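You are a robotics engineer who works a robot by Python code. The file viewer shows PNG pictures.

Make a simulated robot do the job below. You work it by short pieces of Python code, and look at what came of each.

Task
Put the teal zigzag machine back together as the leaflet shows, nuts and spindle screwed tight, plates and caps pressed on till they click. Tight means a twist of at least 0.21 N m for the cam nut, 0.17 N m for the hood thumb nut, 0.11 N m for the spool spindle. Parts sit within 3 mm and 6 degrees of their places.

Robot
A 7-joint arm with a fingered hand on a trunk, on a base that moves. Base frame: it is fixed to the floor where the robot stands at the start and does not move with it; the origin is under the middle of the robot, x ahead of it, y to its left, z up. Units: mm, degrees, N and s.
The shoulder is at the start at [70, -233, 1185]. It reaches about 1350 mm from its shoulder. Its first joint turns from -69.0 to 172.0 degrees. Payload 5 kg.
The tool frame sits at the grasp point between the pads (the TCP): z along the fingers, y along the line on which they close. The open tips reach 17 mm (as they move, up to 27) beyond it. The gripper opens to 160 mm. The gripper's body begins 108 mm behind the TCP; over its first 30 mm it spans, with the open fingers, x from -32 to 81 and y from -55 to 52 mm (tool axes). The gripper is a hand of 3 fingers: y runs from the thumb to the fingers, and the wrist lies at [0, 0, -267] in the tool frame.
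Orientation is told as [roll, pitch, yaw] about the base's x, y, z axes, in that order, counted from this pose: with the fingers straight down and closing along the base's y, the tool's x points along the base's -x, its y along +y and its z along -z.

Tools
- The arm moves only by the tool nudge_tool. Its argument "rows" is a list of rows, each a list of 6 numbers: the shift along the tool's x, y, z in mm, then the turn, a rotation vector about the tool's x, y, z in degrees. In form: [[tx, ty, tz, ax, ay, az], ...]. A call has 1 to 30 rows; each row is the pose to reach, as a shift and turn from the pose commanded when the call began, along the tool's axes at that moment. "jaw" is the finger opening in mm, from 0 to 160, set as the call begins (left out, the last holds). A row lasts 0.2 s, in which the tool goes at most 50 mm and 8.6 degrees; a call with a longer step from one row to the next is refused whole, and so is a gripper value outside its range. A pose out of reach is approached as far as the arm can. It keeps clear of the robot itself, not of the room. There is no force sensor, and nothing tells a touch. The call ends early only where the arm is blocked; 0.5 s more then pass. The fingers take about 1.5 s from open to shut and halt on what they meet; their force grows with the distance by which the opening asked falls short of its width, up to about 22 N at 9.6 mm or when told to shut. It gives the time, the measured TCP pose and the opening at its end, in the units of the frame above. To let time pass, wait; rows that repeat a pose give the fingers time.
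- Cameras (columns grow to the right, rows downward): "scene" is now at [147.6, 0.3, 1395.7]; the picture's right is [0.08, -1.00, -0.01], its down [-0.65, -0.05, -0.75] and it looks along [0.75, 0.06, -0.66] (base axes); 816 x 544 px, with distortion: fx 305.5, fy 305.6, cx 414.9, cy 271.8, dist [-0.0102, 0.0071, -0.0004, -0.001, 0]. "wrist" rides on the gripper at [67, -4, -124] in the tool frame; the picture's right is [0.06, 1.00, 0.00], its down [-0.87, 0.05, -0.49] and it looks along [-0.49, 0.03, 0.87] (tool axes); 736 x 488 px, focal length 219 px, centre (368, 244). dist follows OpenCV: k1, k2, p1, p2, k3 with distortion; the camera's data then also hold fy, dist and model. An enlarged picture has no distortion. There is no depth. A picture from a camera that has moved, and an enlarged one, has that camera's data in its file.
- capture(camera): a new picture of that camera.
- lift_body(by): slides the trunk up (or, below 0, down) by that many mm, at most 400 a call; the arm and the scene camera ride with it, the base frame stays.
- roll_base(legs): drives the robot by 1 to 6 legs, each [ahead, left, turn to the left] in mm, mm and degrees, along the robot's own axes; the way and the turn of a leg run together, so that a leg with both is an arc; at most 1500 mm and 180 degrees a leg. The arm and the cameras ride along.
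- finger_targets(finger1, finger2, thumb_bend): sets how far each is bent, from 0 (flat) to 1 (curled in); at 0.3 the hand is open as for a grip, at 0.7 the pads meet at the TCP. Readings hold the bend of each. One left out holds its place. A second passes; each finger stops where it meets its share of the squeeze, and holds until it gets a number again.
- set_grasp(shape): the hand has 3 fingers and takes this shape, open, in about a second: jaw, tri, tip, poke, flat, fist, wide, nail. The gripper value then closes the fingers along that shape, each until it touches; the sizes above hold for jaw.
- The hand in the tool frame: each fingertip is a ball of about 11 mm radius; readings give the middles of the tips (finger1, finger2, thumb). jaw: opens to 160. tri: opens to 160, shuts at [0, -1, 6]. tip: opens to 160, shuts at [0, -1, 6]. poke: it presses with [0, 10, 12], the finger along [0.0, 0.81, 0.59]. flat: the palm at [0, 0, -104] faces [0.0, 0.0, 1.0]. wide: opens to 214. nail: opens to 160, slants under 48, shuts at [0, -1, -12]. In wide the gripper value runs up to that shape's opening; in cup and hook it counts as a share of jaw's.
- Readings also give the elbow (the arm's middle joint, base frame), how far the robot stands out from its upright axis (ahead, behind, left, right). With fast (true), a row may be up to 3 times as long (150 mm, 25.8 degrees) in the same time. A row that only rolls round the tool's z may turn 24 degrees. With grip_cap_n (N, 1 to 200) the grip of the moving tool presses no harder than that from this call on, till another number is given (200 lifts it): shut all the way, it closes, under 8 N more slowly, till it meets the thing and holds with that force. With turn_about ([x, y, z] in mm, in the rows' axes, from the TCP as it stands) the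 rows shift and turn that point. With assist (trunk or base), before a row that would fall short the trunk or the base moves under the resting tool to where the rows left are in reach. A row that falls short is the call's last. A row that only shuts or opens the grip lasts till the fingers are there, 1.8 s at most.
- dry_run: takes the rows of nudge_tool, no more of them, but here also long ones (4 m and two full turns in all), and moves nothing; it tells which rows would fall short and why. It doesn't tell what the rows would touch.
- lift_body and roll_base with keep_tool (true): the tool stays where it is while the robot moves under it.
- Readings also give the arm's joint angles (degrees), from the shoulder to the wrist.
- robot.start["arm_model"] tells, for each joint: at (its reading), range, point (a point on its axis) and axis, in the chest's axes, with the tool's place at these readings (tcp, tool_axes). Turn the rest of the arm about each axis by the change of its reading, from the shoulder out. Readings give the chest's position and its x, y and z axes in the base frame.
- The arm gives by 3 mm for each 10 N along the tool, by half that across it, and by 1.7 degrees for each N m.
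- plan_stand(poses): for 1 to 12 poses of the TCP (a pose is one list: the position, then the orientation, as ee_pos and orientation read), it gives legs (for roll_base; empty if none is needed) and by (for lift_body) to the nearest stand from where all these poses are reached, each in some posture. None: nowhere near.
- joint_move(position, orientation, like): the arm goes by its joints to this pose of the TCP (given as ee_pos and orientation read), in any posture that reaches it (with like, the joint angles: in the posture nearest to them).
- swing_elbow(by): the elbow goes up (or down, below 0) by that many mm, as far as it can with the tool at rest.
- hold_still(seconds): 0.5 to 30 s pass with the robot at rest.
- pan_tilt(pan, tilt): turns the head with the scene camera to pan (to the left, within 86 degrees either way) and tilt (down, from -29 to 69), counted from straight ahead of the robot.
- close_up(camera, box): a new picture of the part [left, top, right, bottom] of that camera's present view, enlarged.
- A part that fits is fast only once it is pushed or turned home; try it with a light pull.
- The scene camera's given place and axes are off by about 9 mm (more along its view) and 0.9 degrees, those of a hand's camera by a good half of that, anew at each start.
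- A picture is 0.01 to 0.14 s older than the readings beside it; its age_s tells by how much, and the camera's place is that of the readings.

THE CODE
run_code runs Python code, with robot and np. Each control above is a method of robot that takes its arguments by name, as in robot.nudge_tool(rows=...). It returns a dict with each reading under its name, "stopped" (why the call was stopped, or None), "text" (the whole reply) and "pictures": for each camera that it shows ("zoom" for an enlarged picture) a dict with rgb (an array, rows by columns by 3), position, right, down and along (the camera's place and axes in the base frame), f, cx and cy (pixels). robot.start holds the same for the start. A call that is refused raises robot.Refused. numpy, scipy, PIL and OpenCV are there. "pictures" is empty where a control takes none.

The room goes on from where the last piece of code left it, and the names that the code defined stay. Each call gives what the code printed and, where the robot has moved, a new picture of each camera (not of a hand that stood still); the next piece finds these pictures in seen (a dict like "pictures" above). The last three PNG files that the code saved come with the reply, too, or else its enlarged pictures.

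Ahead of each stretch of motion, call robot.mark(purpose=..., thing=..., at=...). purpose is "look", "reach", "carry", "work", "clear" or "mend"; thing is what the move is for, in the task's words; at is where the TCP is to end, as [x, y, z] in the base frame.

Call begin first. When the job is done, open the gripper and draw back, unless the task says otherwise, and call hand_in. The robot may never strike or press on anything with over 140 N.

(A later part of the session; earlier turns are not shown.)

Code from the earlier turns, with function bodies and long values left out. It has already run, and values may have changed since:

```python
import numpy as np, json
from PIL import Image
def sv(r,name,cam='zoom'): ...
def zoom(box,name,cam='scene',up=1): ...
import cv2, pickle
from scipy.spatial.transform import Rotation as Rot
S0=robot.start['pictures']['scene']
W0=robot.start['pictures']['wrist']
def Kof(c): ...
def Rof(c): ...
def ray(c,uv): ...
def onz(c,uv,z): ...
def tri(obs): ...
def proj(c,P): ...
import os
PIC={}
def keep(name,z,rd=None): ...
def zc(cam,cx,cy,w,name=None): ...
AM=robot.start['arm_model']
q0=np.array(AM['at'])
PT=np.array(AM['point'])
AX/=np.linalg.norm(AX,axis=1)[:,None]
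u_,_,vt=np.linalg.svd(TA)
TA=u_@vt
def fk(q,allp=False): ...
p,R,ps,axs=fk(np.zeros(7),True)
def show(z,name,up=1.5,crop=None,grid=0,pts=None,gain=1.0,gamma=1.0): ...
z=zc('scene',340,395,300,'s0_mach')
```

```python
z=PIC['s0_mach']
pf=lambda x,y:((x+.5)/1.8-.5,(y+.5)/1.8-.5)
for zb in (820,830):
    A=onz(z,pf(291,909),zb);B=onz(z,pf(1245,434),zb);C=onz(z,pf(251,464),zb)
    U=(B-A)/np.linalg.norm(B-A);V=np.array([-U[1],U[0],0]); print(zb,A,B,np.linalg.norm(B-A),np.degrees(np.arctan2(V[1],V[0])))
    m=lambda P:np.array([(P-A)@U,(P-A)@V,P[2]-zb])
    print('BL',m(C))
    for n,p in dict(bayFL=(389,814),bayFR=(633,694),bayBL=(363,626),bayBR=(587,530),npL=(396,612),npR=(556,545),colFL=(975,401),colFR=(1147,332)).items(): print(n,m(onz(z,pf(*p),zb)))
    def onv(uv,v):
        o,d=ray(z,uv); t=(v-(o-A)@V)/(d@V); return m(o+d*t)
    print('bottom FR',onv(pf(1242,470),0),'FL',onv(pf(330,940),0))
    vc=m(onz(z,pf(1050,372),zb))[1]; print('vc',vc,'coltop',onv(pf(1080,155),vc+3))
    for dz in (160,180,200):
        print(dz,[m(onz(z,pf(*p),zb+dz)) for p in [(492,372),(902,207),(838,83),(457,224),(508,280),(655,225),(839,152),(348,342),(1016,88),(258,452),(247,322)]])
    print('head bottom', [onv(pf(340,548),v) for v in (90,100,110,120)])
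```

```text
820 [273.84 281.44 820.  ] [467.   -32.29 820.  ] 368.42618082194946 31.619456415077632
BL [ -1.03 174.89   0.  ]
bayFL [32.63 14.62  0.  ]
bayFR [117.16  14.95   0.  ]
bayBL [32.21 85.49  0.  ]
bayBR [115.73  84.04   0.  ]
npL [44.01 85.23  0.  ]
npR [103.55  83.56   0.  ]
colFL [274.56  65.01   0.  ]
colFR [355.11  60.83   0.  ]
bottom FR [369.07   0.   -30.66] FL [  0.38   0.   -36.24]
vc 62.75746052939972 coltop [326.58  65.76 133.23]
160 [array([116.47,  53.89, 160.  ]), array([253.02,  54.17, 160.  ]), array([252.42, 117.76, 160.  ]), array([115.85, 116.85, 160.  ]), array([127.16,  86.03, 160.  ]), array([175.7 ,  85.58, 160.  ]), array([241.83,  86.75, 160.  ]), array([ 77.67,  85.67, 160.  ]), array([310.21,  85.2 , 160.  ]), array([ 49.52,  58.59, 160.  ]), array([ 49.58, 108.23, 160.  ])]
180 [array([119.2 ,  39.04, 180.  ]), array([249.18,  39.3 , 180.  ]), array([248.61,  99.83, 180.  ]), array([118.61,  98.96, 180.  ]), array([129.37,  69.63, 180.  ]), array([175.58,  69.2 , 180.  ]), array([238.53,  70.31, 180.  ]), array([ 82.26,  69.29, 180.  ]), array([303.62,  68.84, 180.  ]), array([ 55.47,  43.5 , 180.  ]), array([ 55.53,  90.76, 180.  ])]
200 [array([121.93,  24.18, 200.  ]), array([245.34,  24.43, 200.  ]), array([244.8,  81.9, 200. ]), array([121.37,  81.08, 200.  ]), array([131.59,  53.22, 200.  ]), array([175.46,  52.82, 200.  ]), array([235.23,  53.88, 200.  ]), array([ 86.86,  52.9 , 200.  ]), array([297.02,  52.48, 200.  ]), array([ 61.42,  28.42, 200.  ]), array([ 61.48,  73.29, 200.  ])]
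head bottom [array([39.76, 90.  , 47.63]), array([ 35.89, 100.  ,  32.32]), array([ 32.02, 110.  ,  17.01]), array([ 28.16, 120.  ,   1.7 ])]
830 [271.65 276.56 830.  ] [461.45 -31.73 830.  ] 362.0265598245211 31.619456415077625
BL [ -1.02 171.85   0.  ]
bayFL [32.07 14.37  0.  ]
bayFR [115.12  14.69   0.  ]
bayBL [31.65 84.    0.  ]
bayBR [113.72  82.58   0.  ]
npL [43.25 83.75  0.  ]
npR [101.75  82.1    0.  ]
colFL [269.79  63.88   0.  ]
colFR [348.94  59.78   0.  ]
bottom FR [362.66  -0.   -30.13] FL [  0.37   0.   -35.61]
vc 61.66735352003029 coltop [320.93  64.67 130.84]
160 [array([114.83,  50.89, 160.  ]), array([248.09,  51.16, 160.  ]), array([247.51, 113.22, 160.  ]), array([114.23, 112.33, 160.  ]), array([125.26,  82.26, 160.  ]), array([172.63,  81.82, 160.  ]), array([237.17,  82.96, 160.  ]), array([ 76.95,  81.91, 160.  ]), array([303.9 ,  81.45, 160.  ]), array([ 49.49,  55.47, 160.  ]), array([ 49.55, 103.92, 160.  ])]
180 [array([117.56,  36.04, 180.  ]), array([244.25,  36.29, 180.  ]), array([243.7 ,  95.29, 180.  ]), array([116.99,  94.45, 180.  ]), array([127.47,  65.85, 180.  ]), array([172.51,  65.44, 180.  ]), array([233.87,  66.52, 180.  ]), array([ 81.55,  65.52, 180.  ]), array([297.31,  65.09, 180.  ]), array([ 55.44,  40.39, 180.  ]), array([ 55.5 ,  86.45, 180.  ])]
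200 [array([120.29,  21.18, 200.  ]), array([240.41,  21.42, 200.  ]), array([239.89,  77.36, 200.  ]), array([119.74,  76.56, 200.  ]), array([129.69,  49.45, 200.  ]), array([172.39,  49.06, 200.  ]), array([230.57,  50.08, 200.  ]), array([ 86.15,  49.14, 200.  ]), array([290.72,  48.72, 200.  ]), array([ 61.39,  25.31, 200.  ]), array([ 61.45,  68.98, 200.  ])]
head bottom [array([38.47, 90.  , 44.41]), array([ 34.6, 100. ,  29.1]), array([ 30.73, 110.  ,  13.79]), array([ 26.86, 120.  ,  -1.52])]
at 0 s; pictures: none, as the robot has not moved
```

```python
import time
A=onz(S0,(486,407),762);B=onz(S0,(616,334),762);C=onz(S0,(437,335),762)
U=(B-A)/np.linalg.norm(B-A);V=np.array([-U[1],U[0],0]);print(A,B,C,np.degrees(np.arctan2(V[1],V[0])),(C-A)@U,(C-A)@V,np.linalg.norm(B-A))
for uv,u in (((454.5,272.5),0),((607,218),np.linalg.norm(B-A))):
    o,d=ray(S0,uv);t=(u-(o-A)@U)/(d@U);P=o+d*t;print(P,(P-A)@V)
TH=np.radians(31.6)
VV=np.array([np.cos(TH),np.sin(TH),0]);UU=np.array([np.sin(TH),-np.cos(TH),0]);ZZ=np.array([0,0,1.])
MT=np.stack([UU,VV,ZZ],1)
def T(P): return np.array(P,float)@MT
def Bs(p): return np.array(p,float)@MT.T
print(T(A),T(B))
for n,uv in dict(shelfFR=(309,203),shelfBR=(283,153),pic=(340,255),wall=(300,279)).items():
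    print(n,[T(onz(S0,uv,zz)) for zz in (762,1000,1100)])
print(robot.start['text'])
```

```text
[ 454.28 -121.25  762.  ] [ 669.95 -470.97  762.  ] [632.76 -13.81 762.  ] 31.66080513203376 2.2363160828443576 208.31322240598186 410.8798331291743
[ 589.92  -37.6  1012.79] 159.3551905388448
[ 796.16 -393.14 1023.96] 148.28281648949942
[341.3  323.39 762.  ] [752.18 323.83 762.  ]
shelfFR [array([ 205.59, 1385.3 ,  762.  ]), array([ 157.33,  912.29, 1000.  ]), array([ 137.05,  713.55, 1100.  ])]
shelfBR [array([ 203.05, 2055.81,  762.  ]), array([ 155.74, 1330.98, 1000.  ]), array([ 135.87, 1026.43, 1100.  ])]
pic [array([219.06, 970.24, 762.  ]), array([ 165.74,  653.12, 1000.  ]), array([ 143.33,  519.88, 1100.  ])]
wall [array([ 74.22, 909.51, 762.  ]), array([  75.29,  615.2 , 1000.  ]), array([  75.75,  491.54, 1100.  ])]
time_s: 0.0
ee_pos: [602.0, -530.4, 1110.6]
orientation: [0.0, 0.1, 0.0]
gripper_width: 159.9
shape: jaw
bend: [0.3, 0.3, 0.3]
fingertips: [[14.9, 90.1, 7.0], [-14.9, 89.6, 7.4], [-0.2, -91.8, 4.9]]
joint angles: [-11.4, 132.1, 13.9, 113.5, -69.8, 36.3, 39.8]
elbow: [184.3, -643.5, 1551.2]
trunk travel left (down, up): [-575.0, 365.0]
robot x, y, heading: [0.2, 0.1, -0.1]
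stands out: [665.0, 280.0, 280.0, 753.0]
chest position: [3.5, -6.9, 1184.5]
chest axes: [[1.0, 0.0, -0.0027], [0.0, 1.0, 0.0052], [0.0027, -0.0052, 1.0]]
head pan, tilt: [4.6, 40.9]
at 0 s; pictures: none, as the robot has not moved
```

```python
LOG=[]
def rd(r): return {k:v for k,v in r.items() if k not in('pictures','text')}
CUR=rd(robot.start)
def upd(r,quiet=False):
    global CUR
    CUR=rd(r); LOG.append(CUR)
    if not quiet: print('t',r['time_s'],'stop',r['stopped'],'T',T(r['ee_pos']),'ori',r['orientation'],'w',r['gripper_width'],'tips',r['fingertips'],'q',r['joint angles'],'elb',T(r['elbow']))
    return r
robot.mark(purpose='reach',thing='parts on the tray',at=[833,-196,1110])
r=upd(robot.roll_base(legs=[[25,-78,31.7]]))
print(r['text'])
```

```text
t 2.0 stop None T [ 608.4   604.19 1110.5 ] ori [0.0, 0.2, 31.6] w 160.0 tips [[13.8, 91.0, 6.8], [-15.3, 89.8, 6.0], [-0.2, -91.8, 4.9]] q [-11.4, 132.1, 13.9, 113.5, -69.9, 36.4, 39.8] elb [ 724.1   184.43 1553.6 ]
time_s: 2.0
ee_pos: [833.4, -201.6, 1110.5]
orientation: [0.0, 0.2, 31.6]
gripper_width: 160.0
shape: jaw
bend: [0.3, 0.3, 0.3]
fingertips: [[13.8, 91.0, 6.8], [-15.3, 89.8, 6.0], [-0.2, -91.8, 4.9]]
joint angles: [-11.4, 132.1, 13.9, 113.5, -69.9, 36.4, 39.8]
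elbow: [536.5, -520.1, 1553.6]
trunk travel left (down, up): [-575.0, 365.0]
robot x, y, heading: [43.8, -69.1, 31.8]
stands out: [664.0, 280.0, 280.0, 752.0]
chest position: [49.8, -71.1, 1184.3]
chest axes: [[0.851, 0.5252, -0.0023], [-0.5252, 0.851, 0.005], [0.0046, -0.0031, 1.0]]
head pan, tilt: [4.6, 40.9]
at 2 s; pictures: scene, wrist
```

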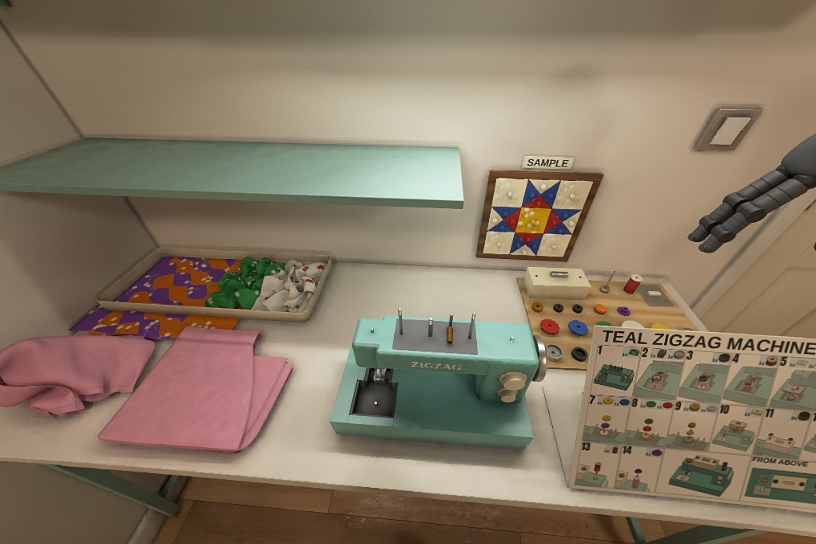

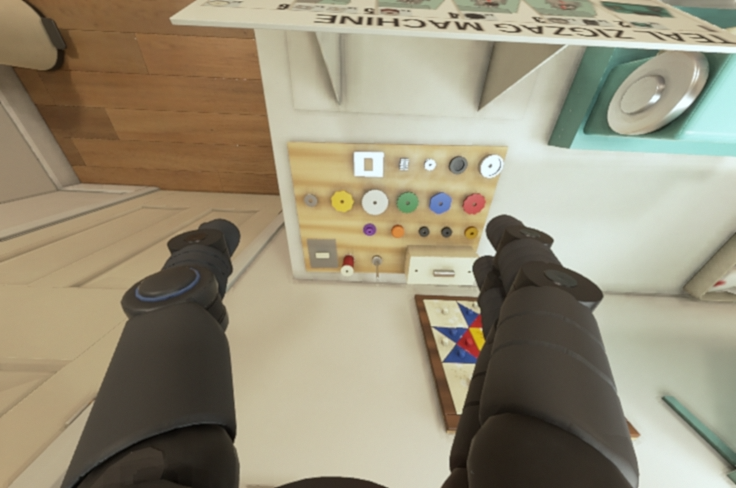

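```python
def zc(cam,cx,cy,w,name=None):
    h=w*2/3
    W,H=(816,544) if cam=='scene' else (736,488)
    cx=min(max(cx,w/2),W-w/2);cy=min(max(cy,h/2),H-h/2)
    r=robot.close_up(camera=cam,box=[cx-w/2,cy-h/2,cx+w/2,cy+h/2]); z=dict(r['pictures']['zoom']); z['cam']=cam; z['rd']=CUR
    if name: PIC[name]=z
    return z
def full(cam,name=None):
    z=dict(robot.capture(camera=cam)['pictures'][cam]); z['cam']=cam; z['rd']=CUR
    if name: PIC[name]=z
    return z
S1=full('scene','s1');W1=full('wrist','w1')
z=zc('wrist',398,212,250,'w1_tray');show(z,'a.png',up=2,grid=50)
z=zc('wrist',400,175,122,'w1_a');show(z,'b.png',up=2,grid=50)
for n,(x,y) in dict(b=(455,185),c=(340,185),d=(340,245),e=(440,250)).items(): zc('wrist',x,y,122,'w1_'+n)
for n,(x,y) in dict(bay=(378,385),top=(435,335),trayL=(575,330),trayB=(610,300),mL=(375,345),mFL=(370,410),mR=(500,410),mTR=(500,350),hood=(560,290)).items():
    z=zc('scene',x,y,136,'s1_'+n)
show(PIC['s1_bay'],'c.png',up=1.7,grid=50,gamma=.8)
```

```text
at 2 s; pictures: a.png, b.png, c.png
```

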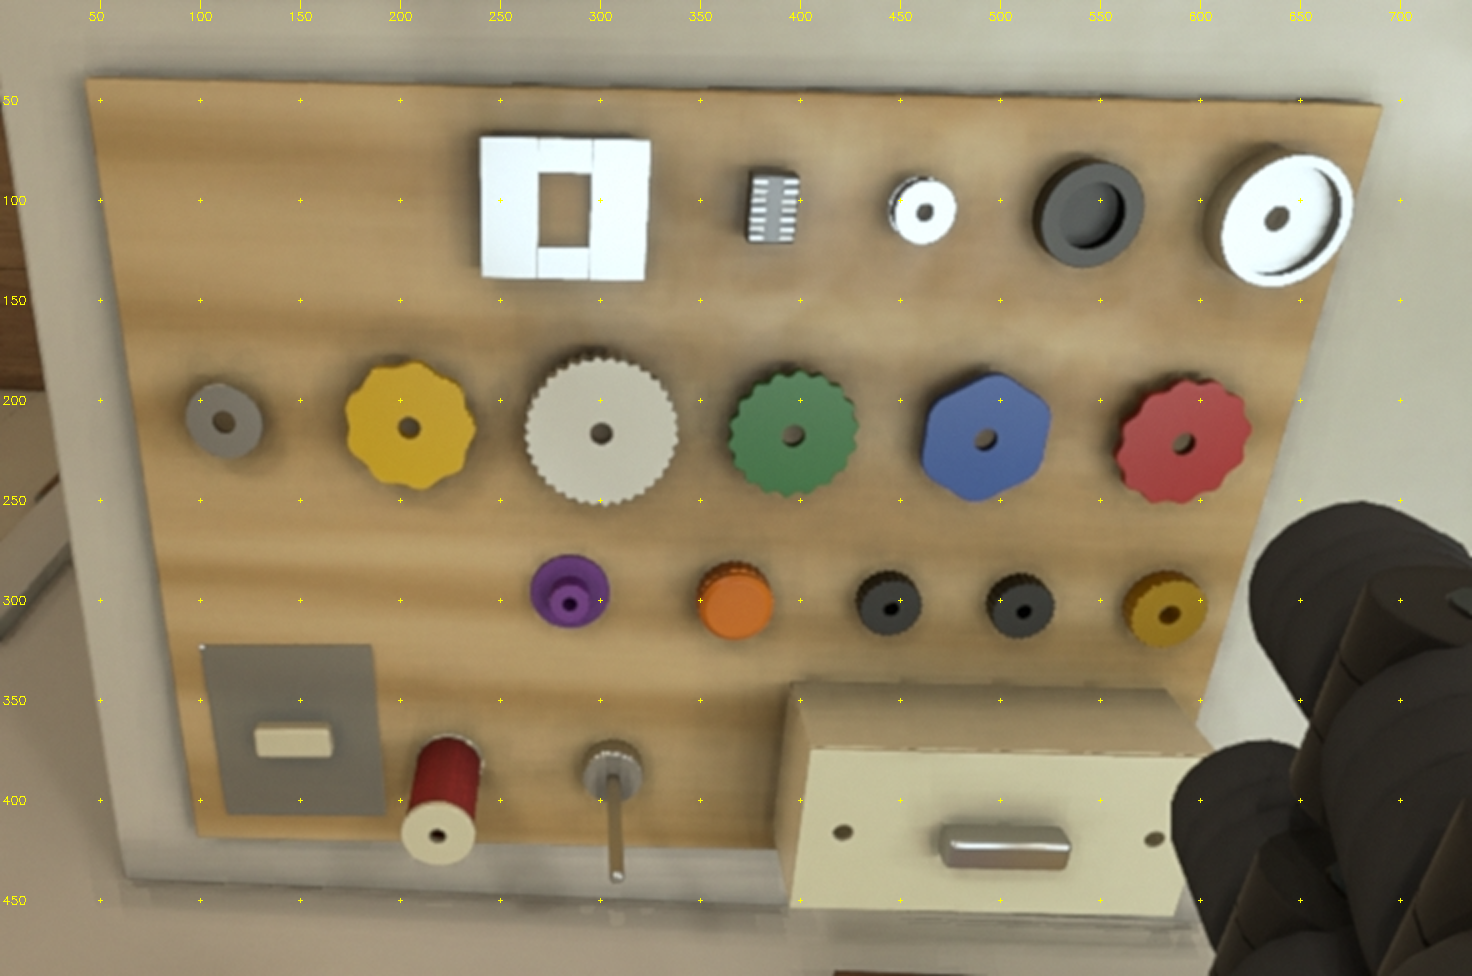

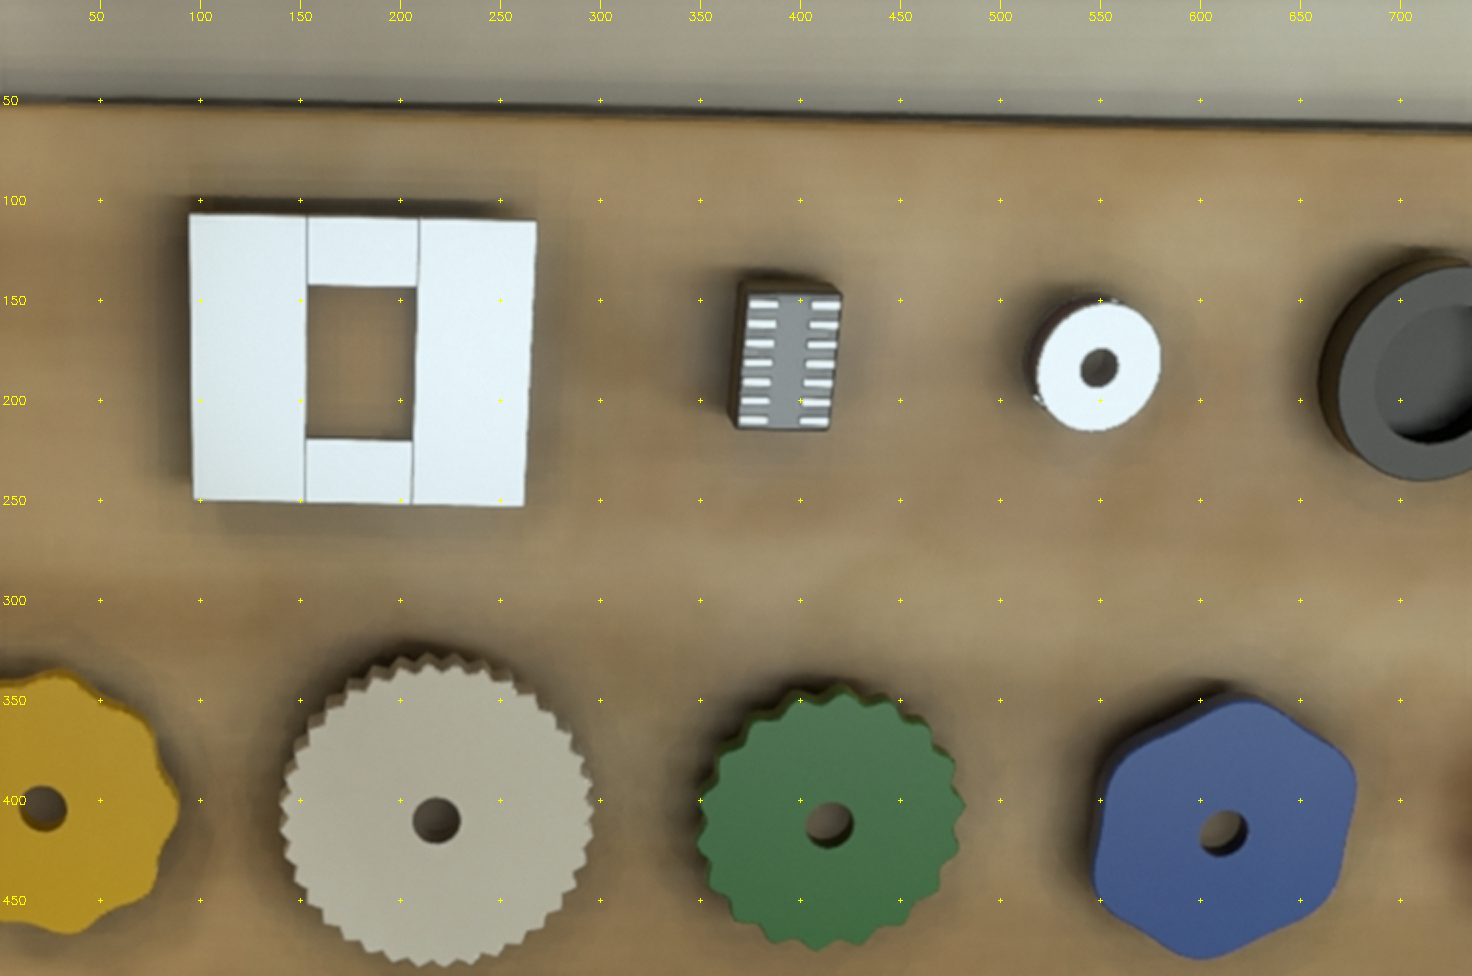

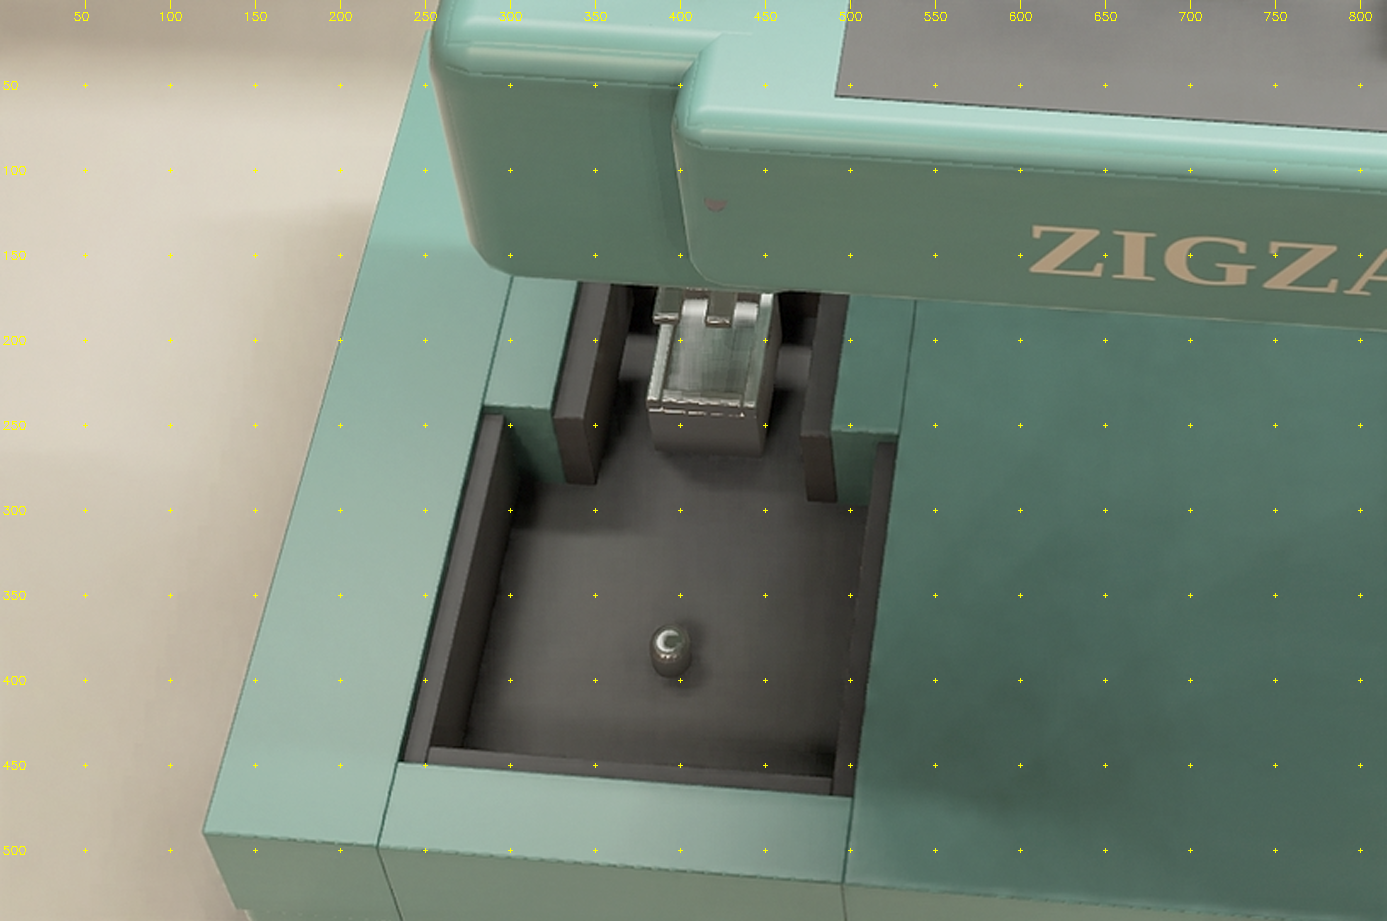

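```python
robot.mark(purpose='look',thing='feed dog socket under the presser foot',at=CUR['ee_pos'])
r=upd(robot.lift_body(by=-340,keep_tool=True))
S2=full('scene','s2');W2=full('wrist','w2')
print(T(S2['position']),T(S1['position']),T(S0['position']))
p=proj(S2,Bs([-20,490,820]))[0];print(p)
z=zc('scene',p[0],p[1],136,'s2_bay');show(z,'a.png',up=1.8,grid=50,gamma=.8)
```

```text
t 5.6 stop None T [ 608.98  604.19 1110.6 ] ori [0.1, 0.2, 31.5] w 160.0 tips [[13.8, 91.0, 6.8], [-15.3, 89.8, 6.0], [-0.2, -91.8, 4.9]] q [-5.7, 145.3, 13.1, 98.6, -80.9, 54.2, 23.1] elb [ 624.18  155.02 1447.9 ]
[  78.6   149.71 1196.5 ] [  79.92  149.95 1395.8 ] [  77.08  125.87 1395.7 ]
[373.48 305.77]
at 6 s; pictures: scene, wrist, a.png
```

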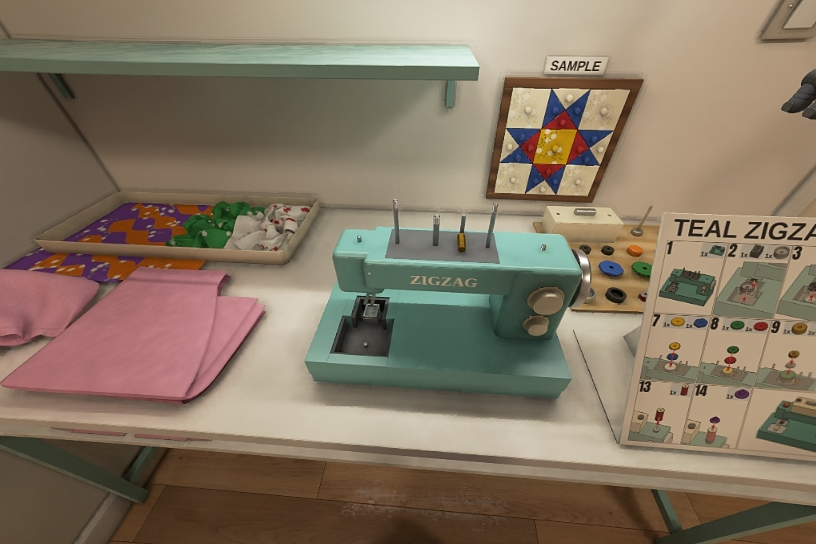

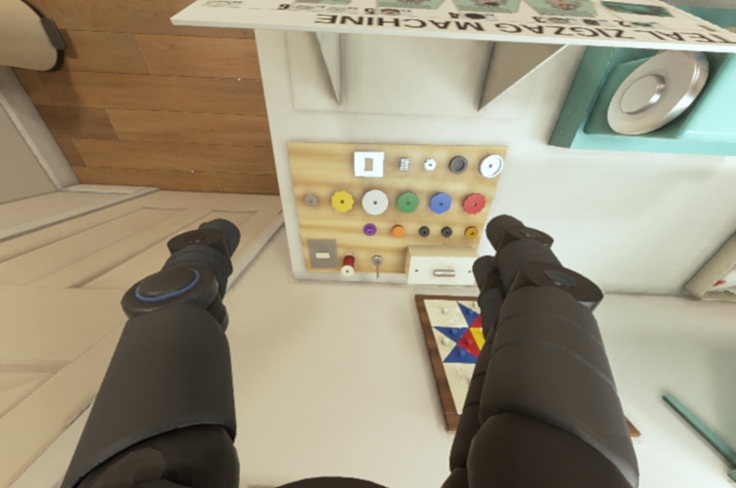

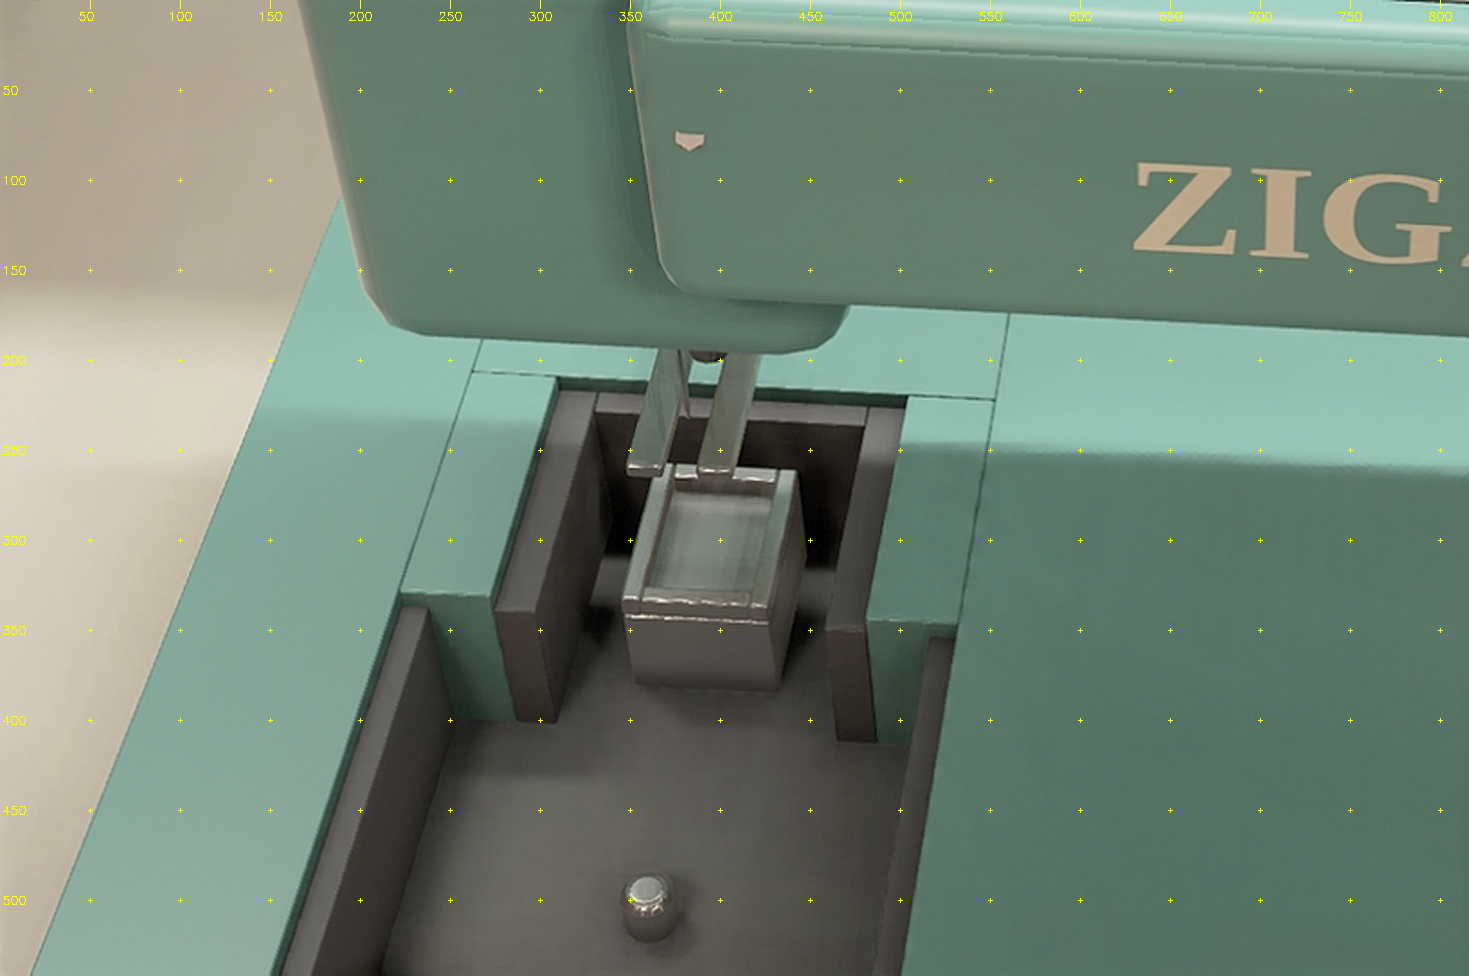

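```python
print(r['text'][:300])
for n,P in dict(top=(90,495,960),trayL=(430,700,770),hood=(430,830,790),mL=(-20,480,900),mFL=(-20,420,805),mR=(230,420,805),mTR=(220,490,930)).items():
    p=proj(S2,Bs(P))[0]; zc('scene',p[0],p[1],136,'s2_'+n)
def px(x,y,up,x0=0,y0=0): return ((x+.5)/up-.5+x0,(y+.5)/up-.5+y0)
a=PIC['s1_bay'];b=PIC['s2_bay']
prs=dict(stepL=((483,406),(401,592)),stepLi=((553,409),(492,596)),stepRi=((833,431),(867,619)),stepR=((898,434),(958,623)),
 ledgeLo=((555,418),(495,611)),ledgeLi=((583,420),(533,613)),ledgeLb=((596,484),(557,723)),ledgeRi=((801,435),(825,629)),ledgeRb=((808,500),(836,740)),
 sockFL=((647,397),(622,597)),sockFR=((757,405),(770,604)),sockFLm=((648,409),(623,615)),sockFLb=((657,449),(636,684)),sockFRb=((763,455),(779,690)),
 footL=((665,317),(644,466)),footR=((718,320),(715,467)),pin=((671,640),(646,889)),mark=((715,204),(689,141)),Z=((1031,272),(1134,249)),sledgeL=((502,416),(428,608)))
for n,(p1,p2) in prs.items():
    P,e=tri([(a,px(*p1,1.7)),(b,px(*p2,1.8))]);print(n,T(P),e[0].round(2))
show(PIC['s1_top'],'a.png',up=1.5);show(PIC['s2_top'],'b.png',up=1.5);show(PIC['s2_trayL'],'c.png',up=1.8)
```

```text
time_s: 5.6
ee_pos: [833.7, -202.1, 1110.6]
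orientation: [0.1, 0.2, 31.5]
gripper_width: 160.0
shape: jaw
bend: [0.3, 0.3, 0.3]
fingertips: [[13.8, 91.0, 6.8], [-15.3, 89.8, 6.0], [-0.2, -91.8, 4.9]]
joint angles: [-5.7, 145.3, 13.1, 98.6, -80.9, 54.2, 23.1]
elbow: [459.1, -450.4, 1447.9]
out of rea
stepL [-67.61 467.27 817.27] 0.47
stepLi [-53.5  467.69 817.21] 0.26
stepRi [  3.9  466.94 817.98] 0.26
stepR [ 17.23 467.71 817.35] 0.54
ledgeLo [-53.46 467.57 813.9 ] 0.24
ledgeLi [-47.64 467.57 813.95] 0.29
ledgeLb [-48.01 468.74 786.11] 0.44
ledgeRi [ -2.89 467.62 814.26] 0.3
ledgeRb [ -3.25 468.14 787.06] 0.24
sockFL [-36.85 477.33 807.29] 0.35
sockFR [-13.57 476.74 808.4 ] 0.48
sockFLm [-36.83 476.43 804.1 ] 0.3
sockFLb [-36.86 477.24 786.46] 0.18
sockFRb [-14.09 477.62 786.61] 0.38
footL [-30.82 479.5  835.06] 0.47
footR [-19.79 478.86 836.44] 0.48
pin [-25.17 432.89 794.64] 0.15
mark [ -6.85 444.15 932.54] 0.41
Z [ 47.45 443.78 918.77] 0.4
sledgeL [-64.06 467.3  813.85] 0.54
at 6 s; pictures: a.png, b.png, c.png
```

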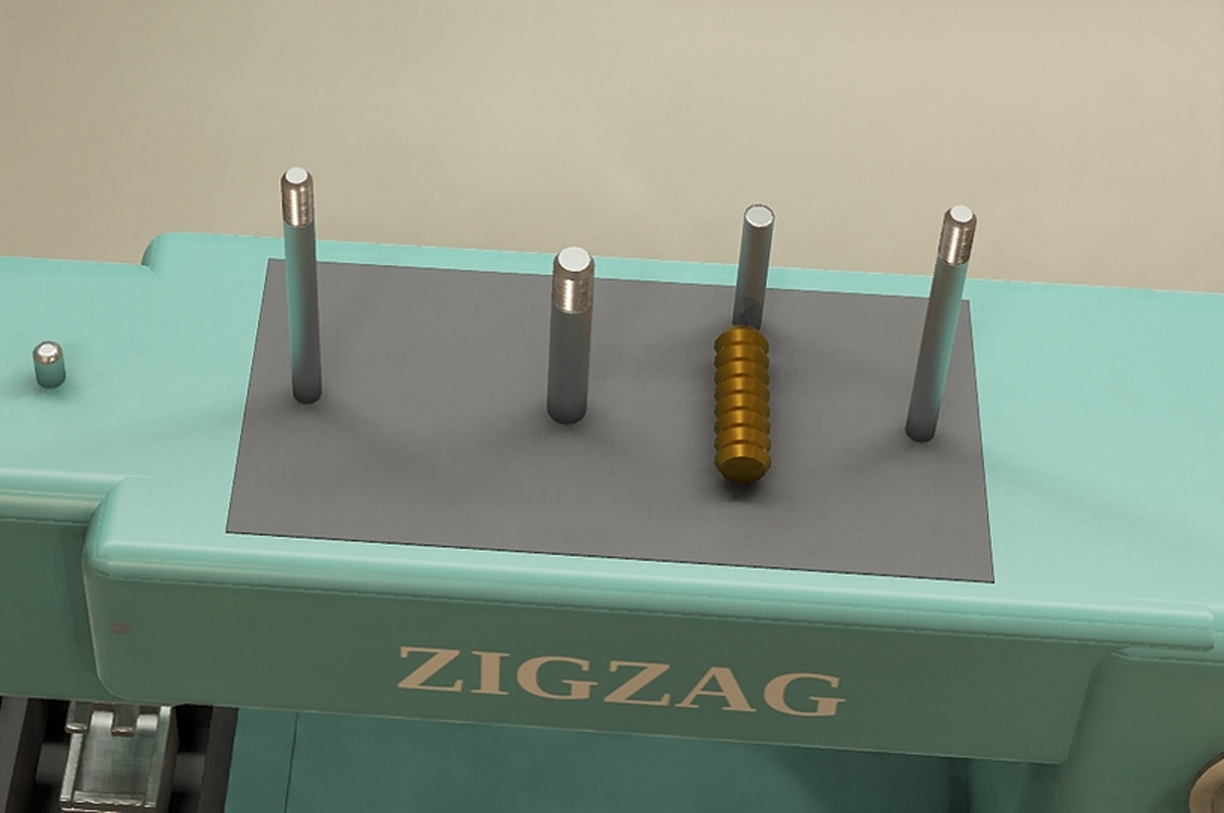

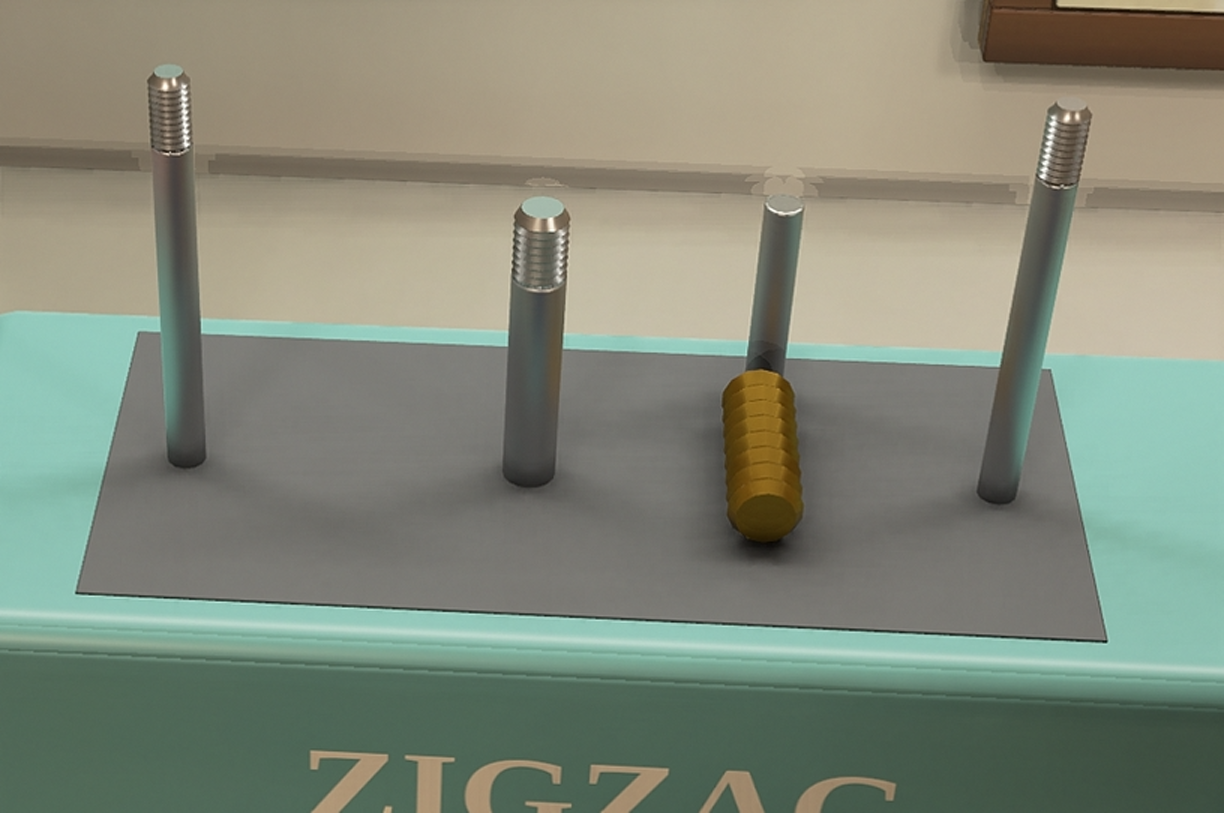

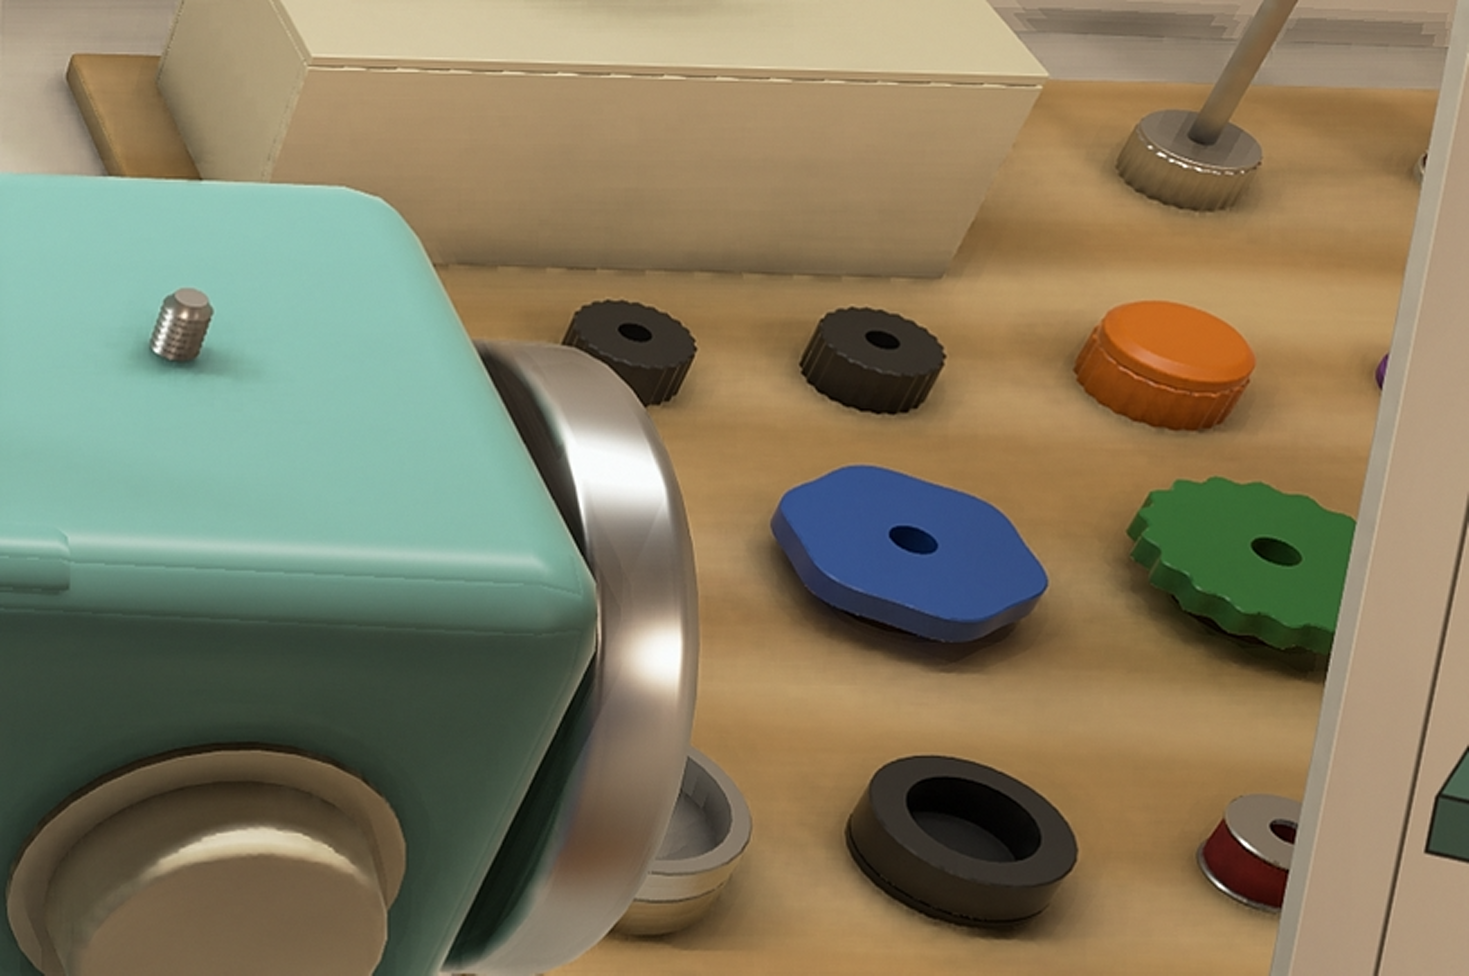

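```python
a=PIC['s1_top'];b=PIC['s2_top']
prs=dict(postL=((296,175),(169,71)),postC=((574,259),(542,208)),postF=((759,215),(784,204)),postR=((960,214),(1071,104)),
 gFL=((226,532),(76,593)),gFR=((993,582),(1106,641)),gBL=((268,259),(138,332)),gBR=((970,300),(1051,370)),worm=((742,468),(765,517)))
for n,(p1,p2) in prs.items():
    P,e=tri([(a,px(*p1,1.5)),(b,px(*p2,1.5))]);print(n,T(P),e[0].round(2))
w=PIC['w1_tray'];b=PIC['s2_trayL']
prs=dict(nut1=((1023,611),(634,332)),nut2=((891,608),(881,340)),blue=((986,438),(913,540)),green=((793,434),(1276,551)),hoodFL=((1221,758),(306,58)),hoodFR=((811,748),(1048,74)),hoodFRb=((791,682),(945,277)),orange=((736,606),(1178,343)))
for n,(p1,p2) in prs.items():
    P,e=tri([(w,px(*p1,2)),(b,px(*p2,1.8))]);print(n,T(P),e[0].round(2))
show(PIC['s1_trayL'],'a.png',up=1.8)
show(PIC['s1_trayB'],'b.png',up=1.8)
```

```text
postL [  25.63  488.04 1017.12] 0.5
postC [ 77.63 488.16 997.85] 0.43
postF [113.54 512.36 985.88] 0.48
postR [ 147.64  487.81 1017.04] 0.59
gFL [ 13.53 454.39 951.66] 0.38
gFR [159.46 454.22 952.  ] 0.53
gBL [ 13.11 522.04 952.2 ] 0.44
gBR [159.62 522.57 951.77] 0.43
worm [112.06 472.88 957.06] 0.52
nut1 [419.35 746.97 779.97] 5.28
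nut2 [471.32 749.25 778.97] 5.37
blue [449.61 678.07 780.61] 4.68
green [520.25 681.49 779.05] 4.6
hoodFL [348.31 783.34 823.09] 5.59
hoodFR [504.23 789.31 821.94] 5.44
hoodFRb [503.93 789.48 769.43] 6.25
orange [532.71 751.8  779.56] 5.45
at 6 s; pictures: a.png, b.png
```

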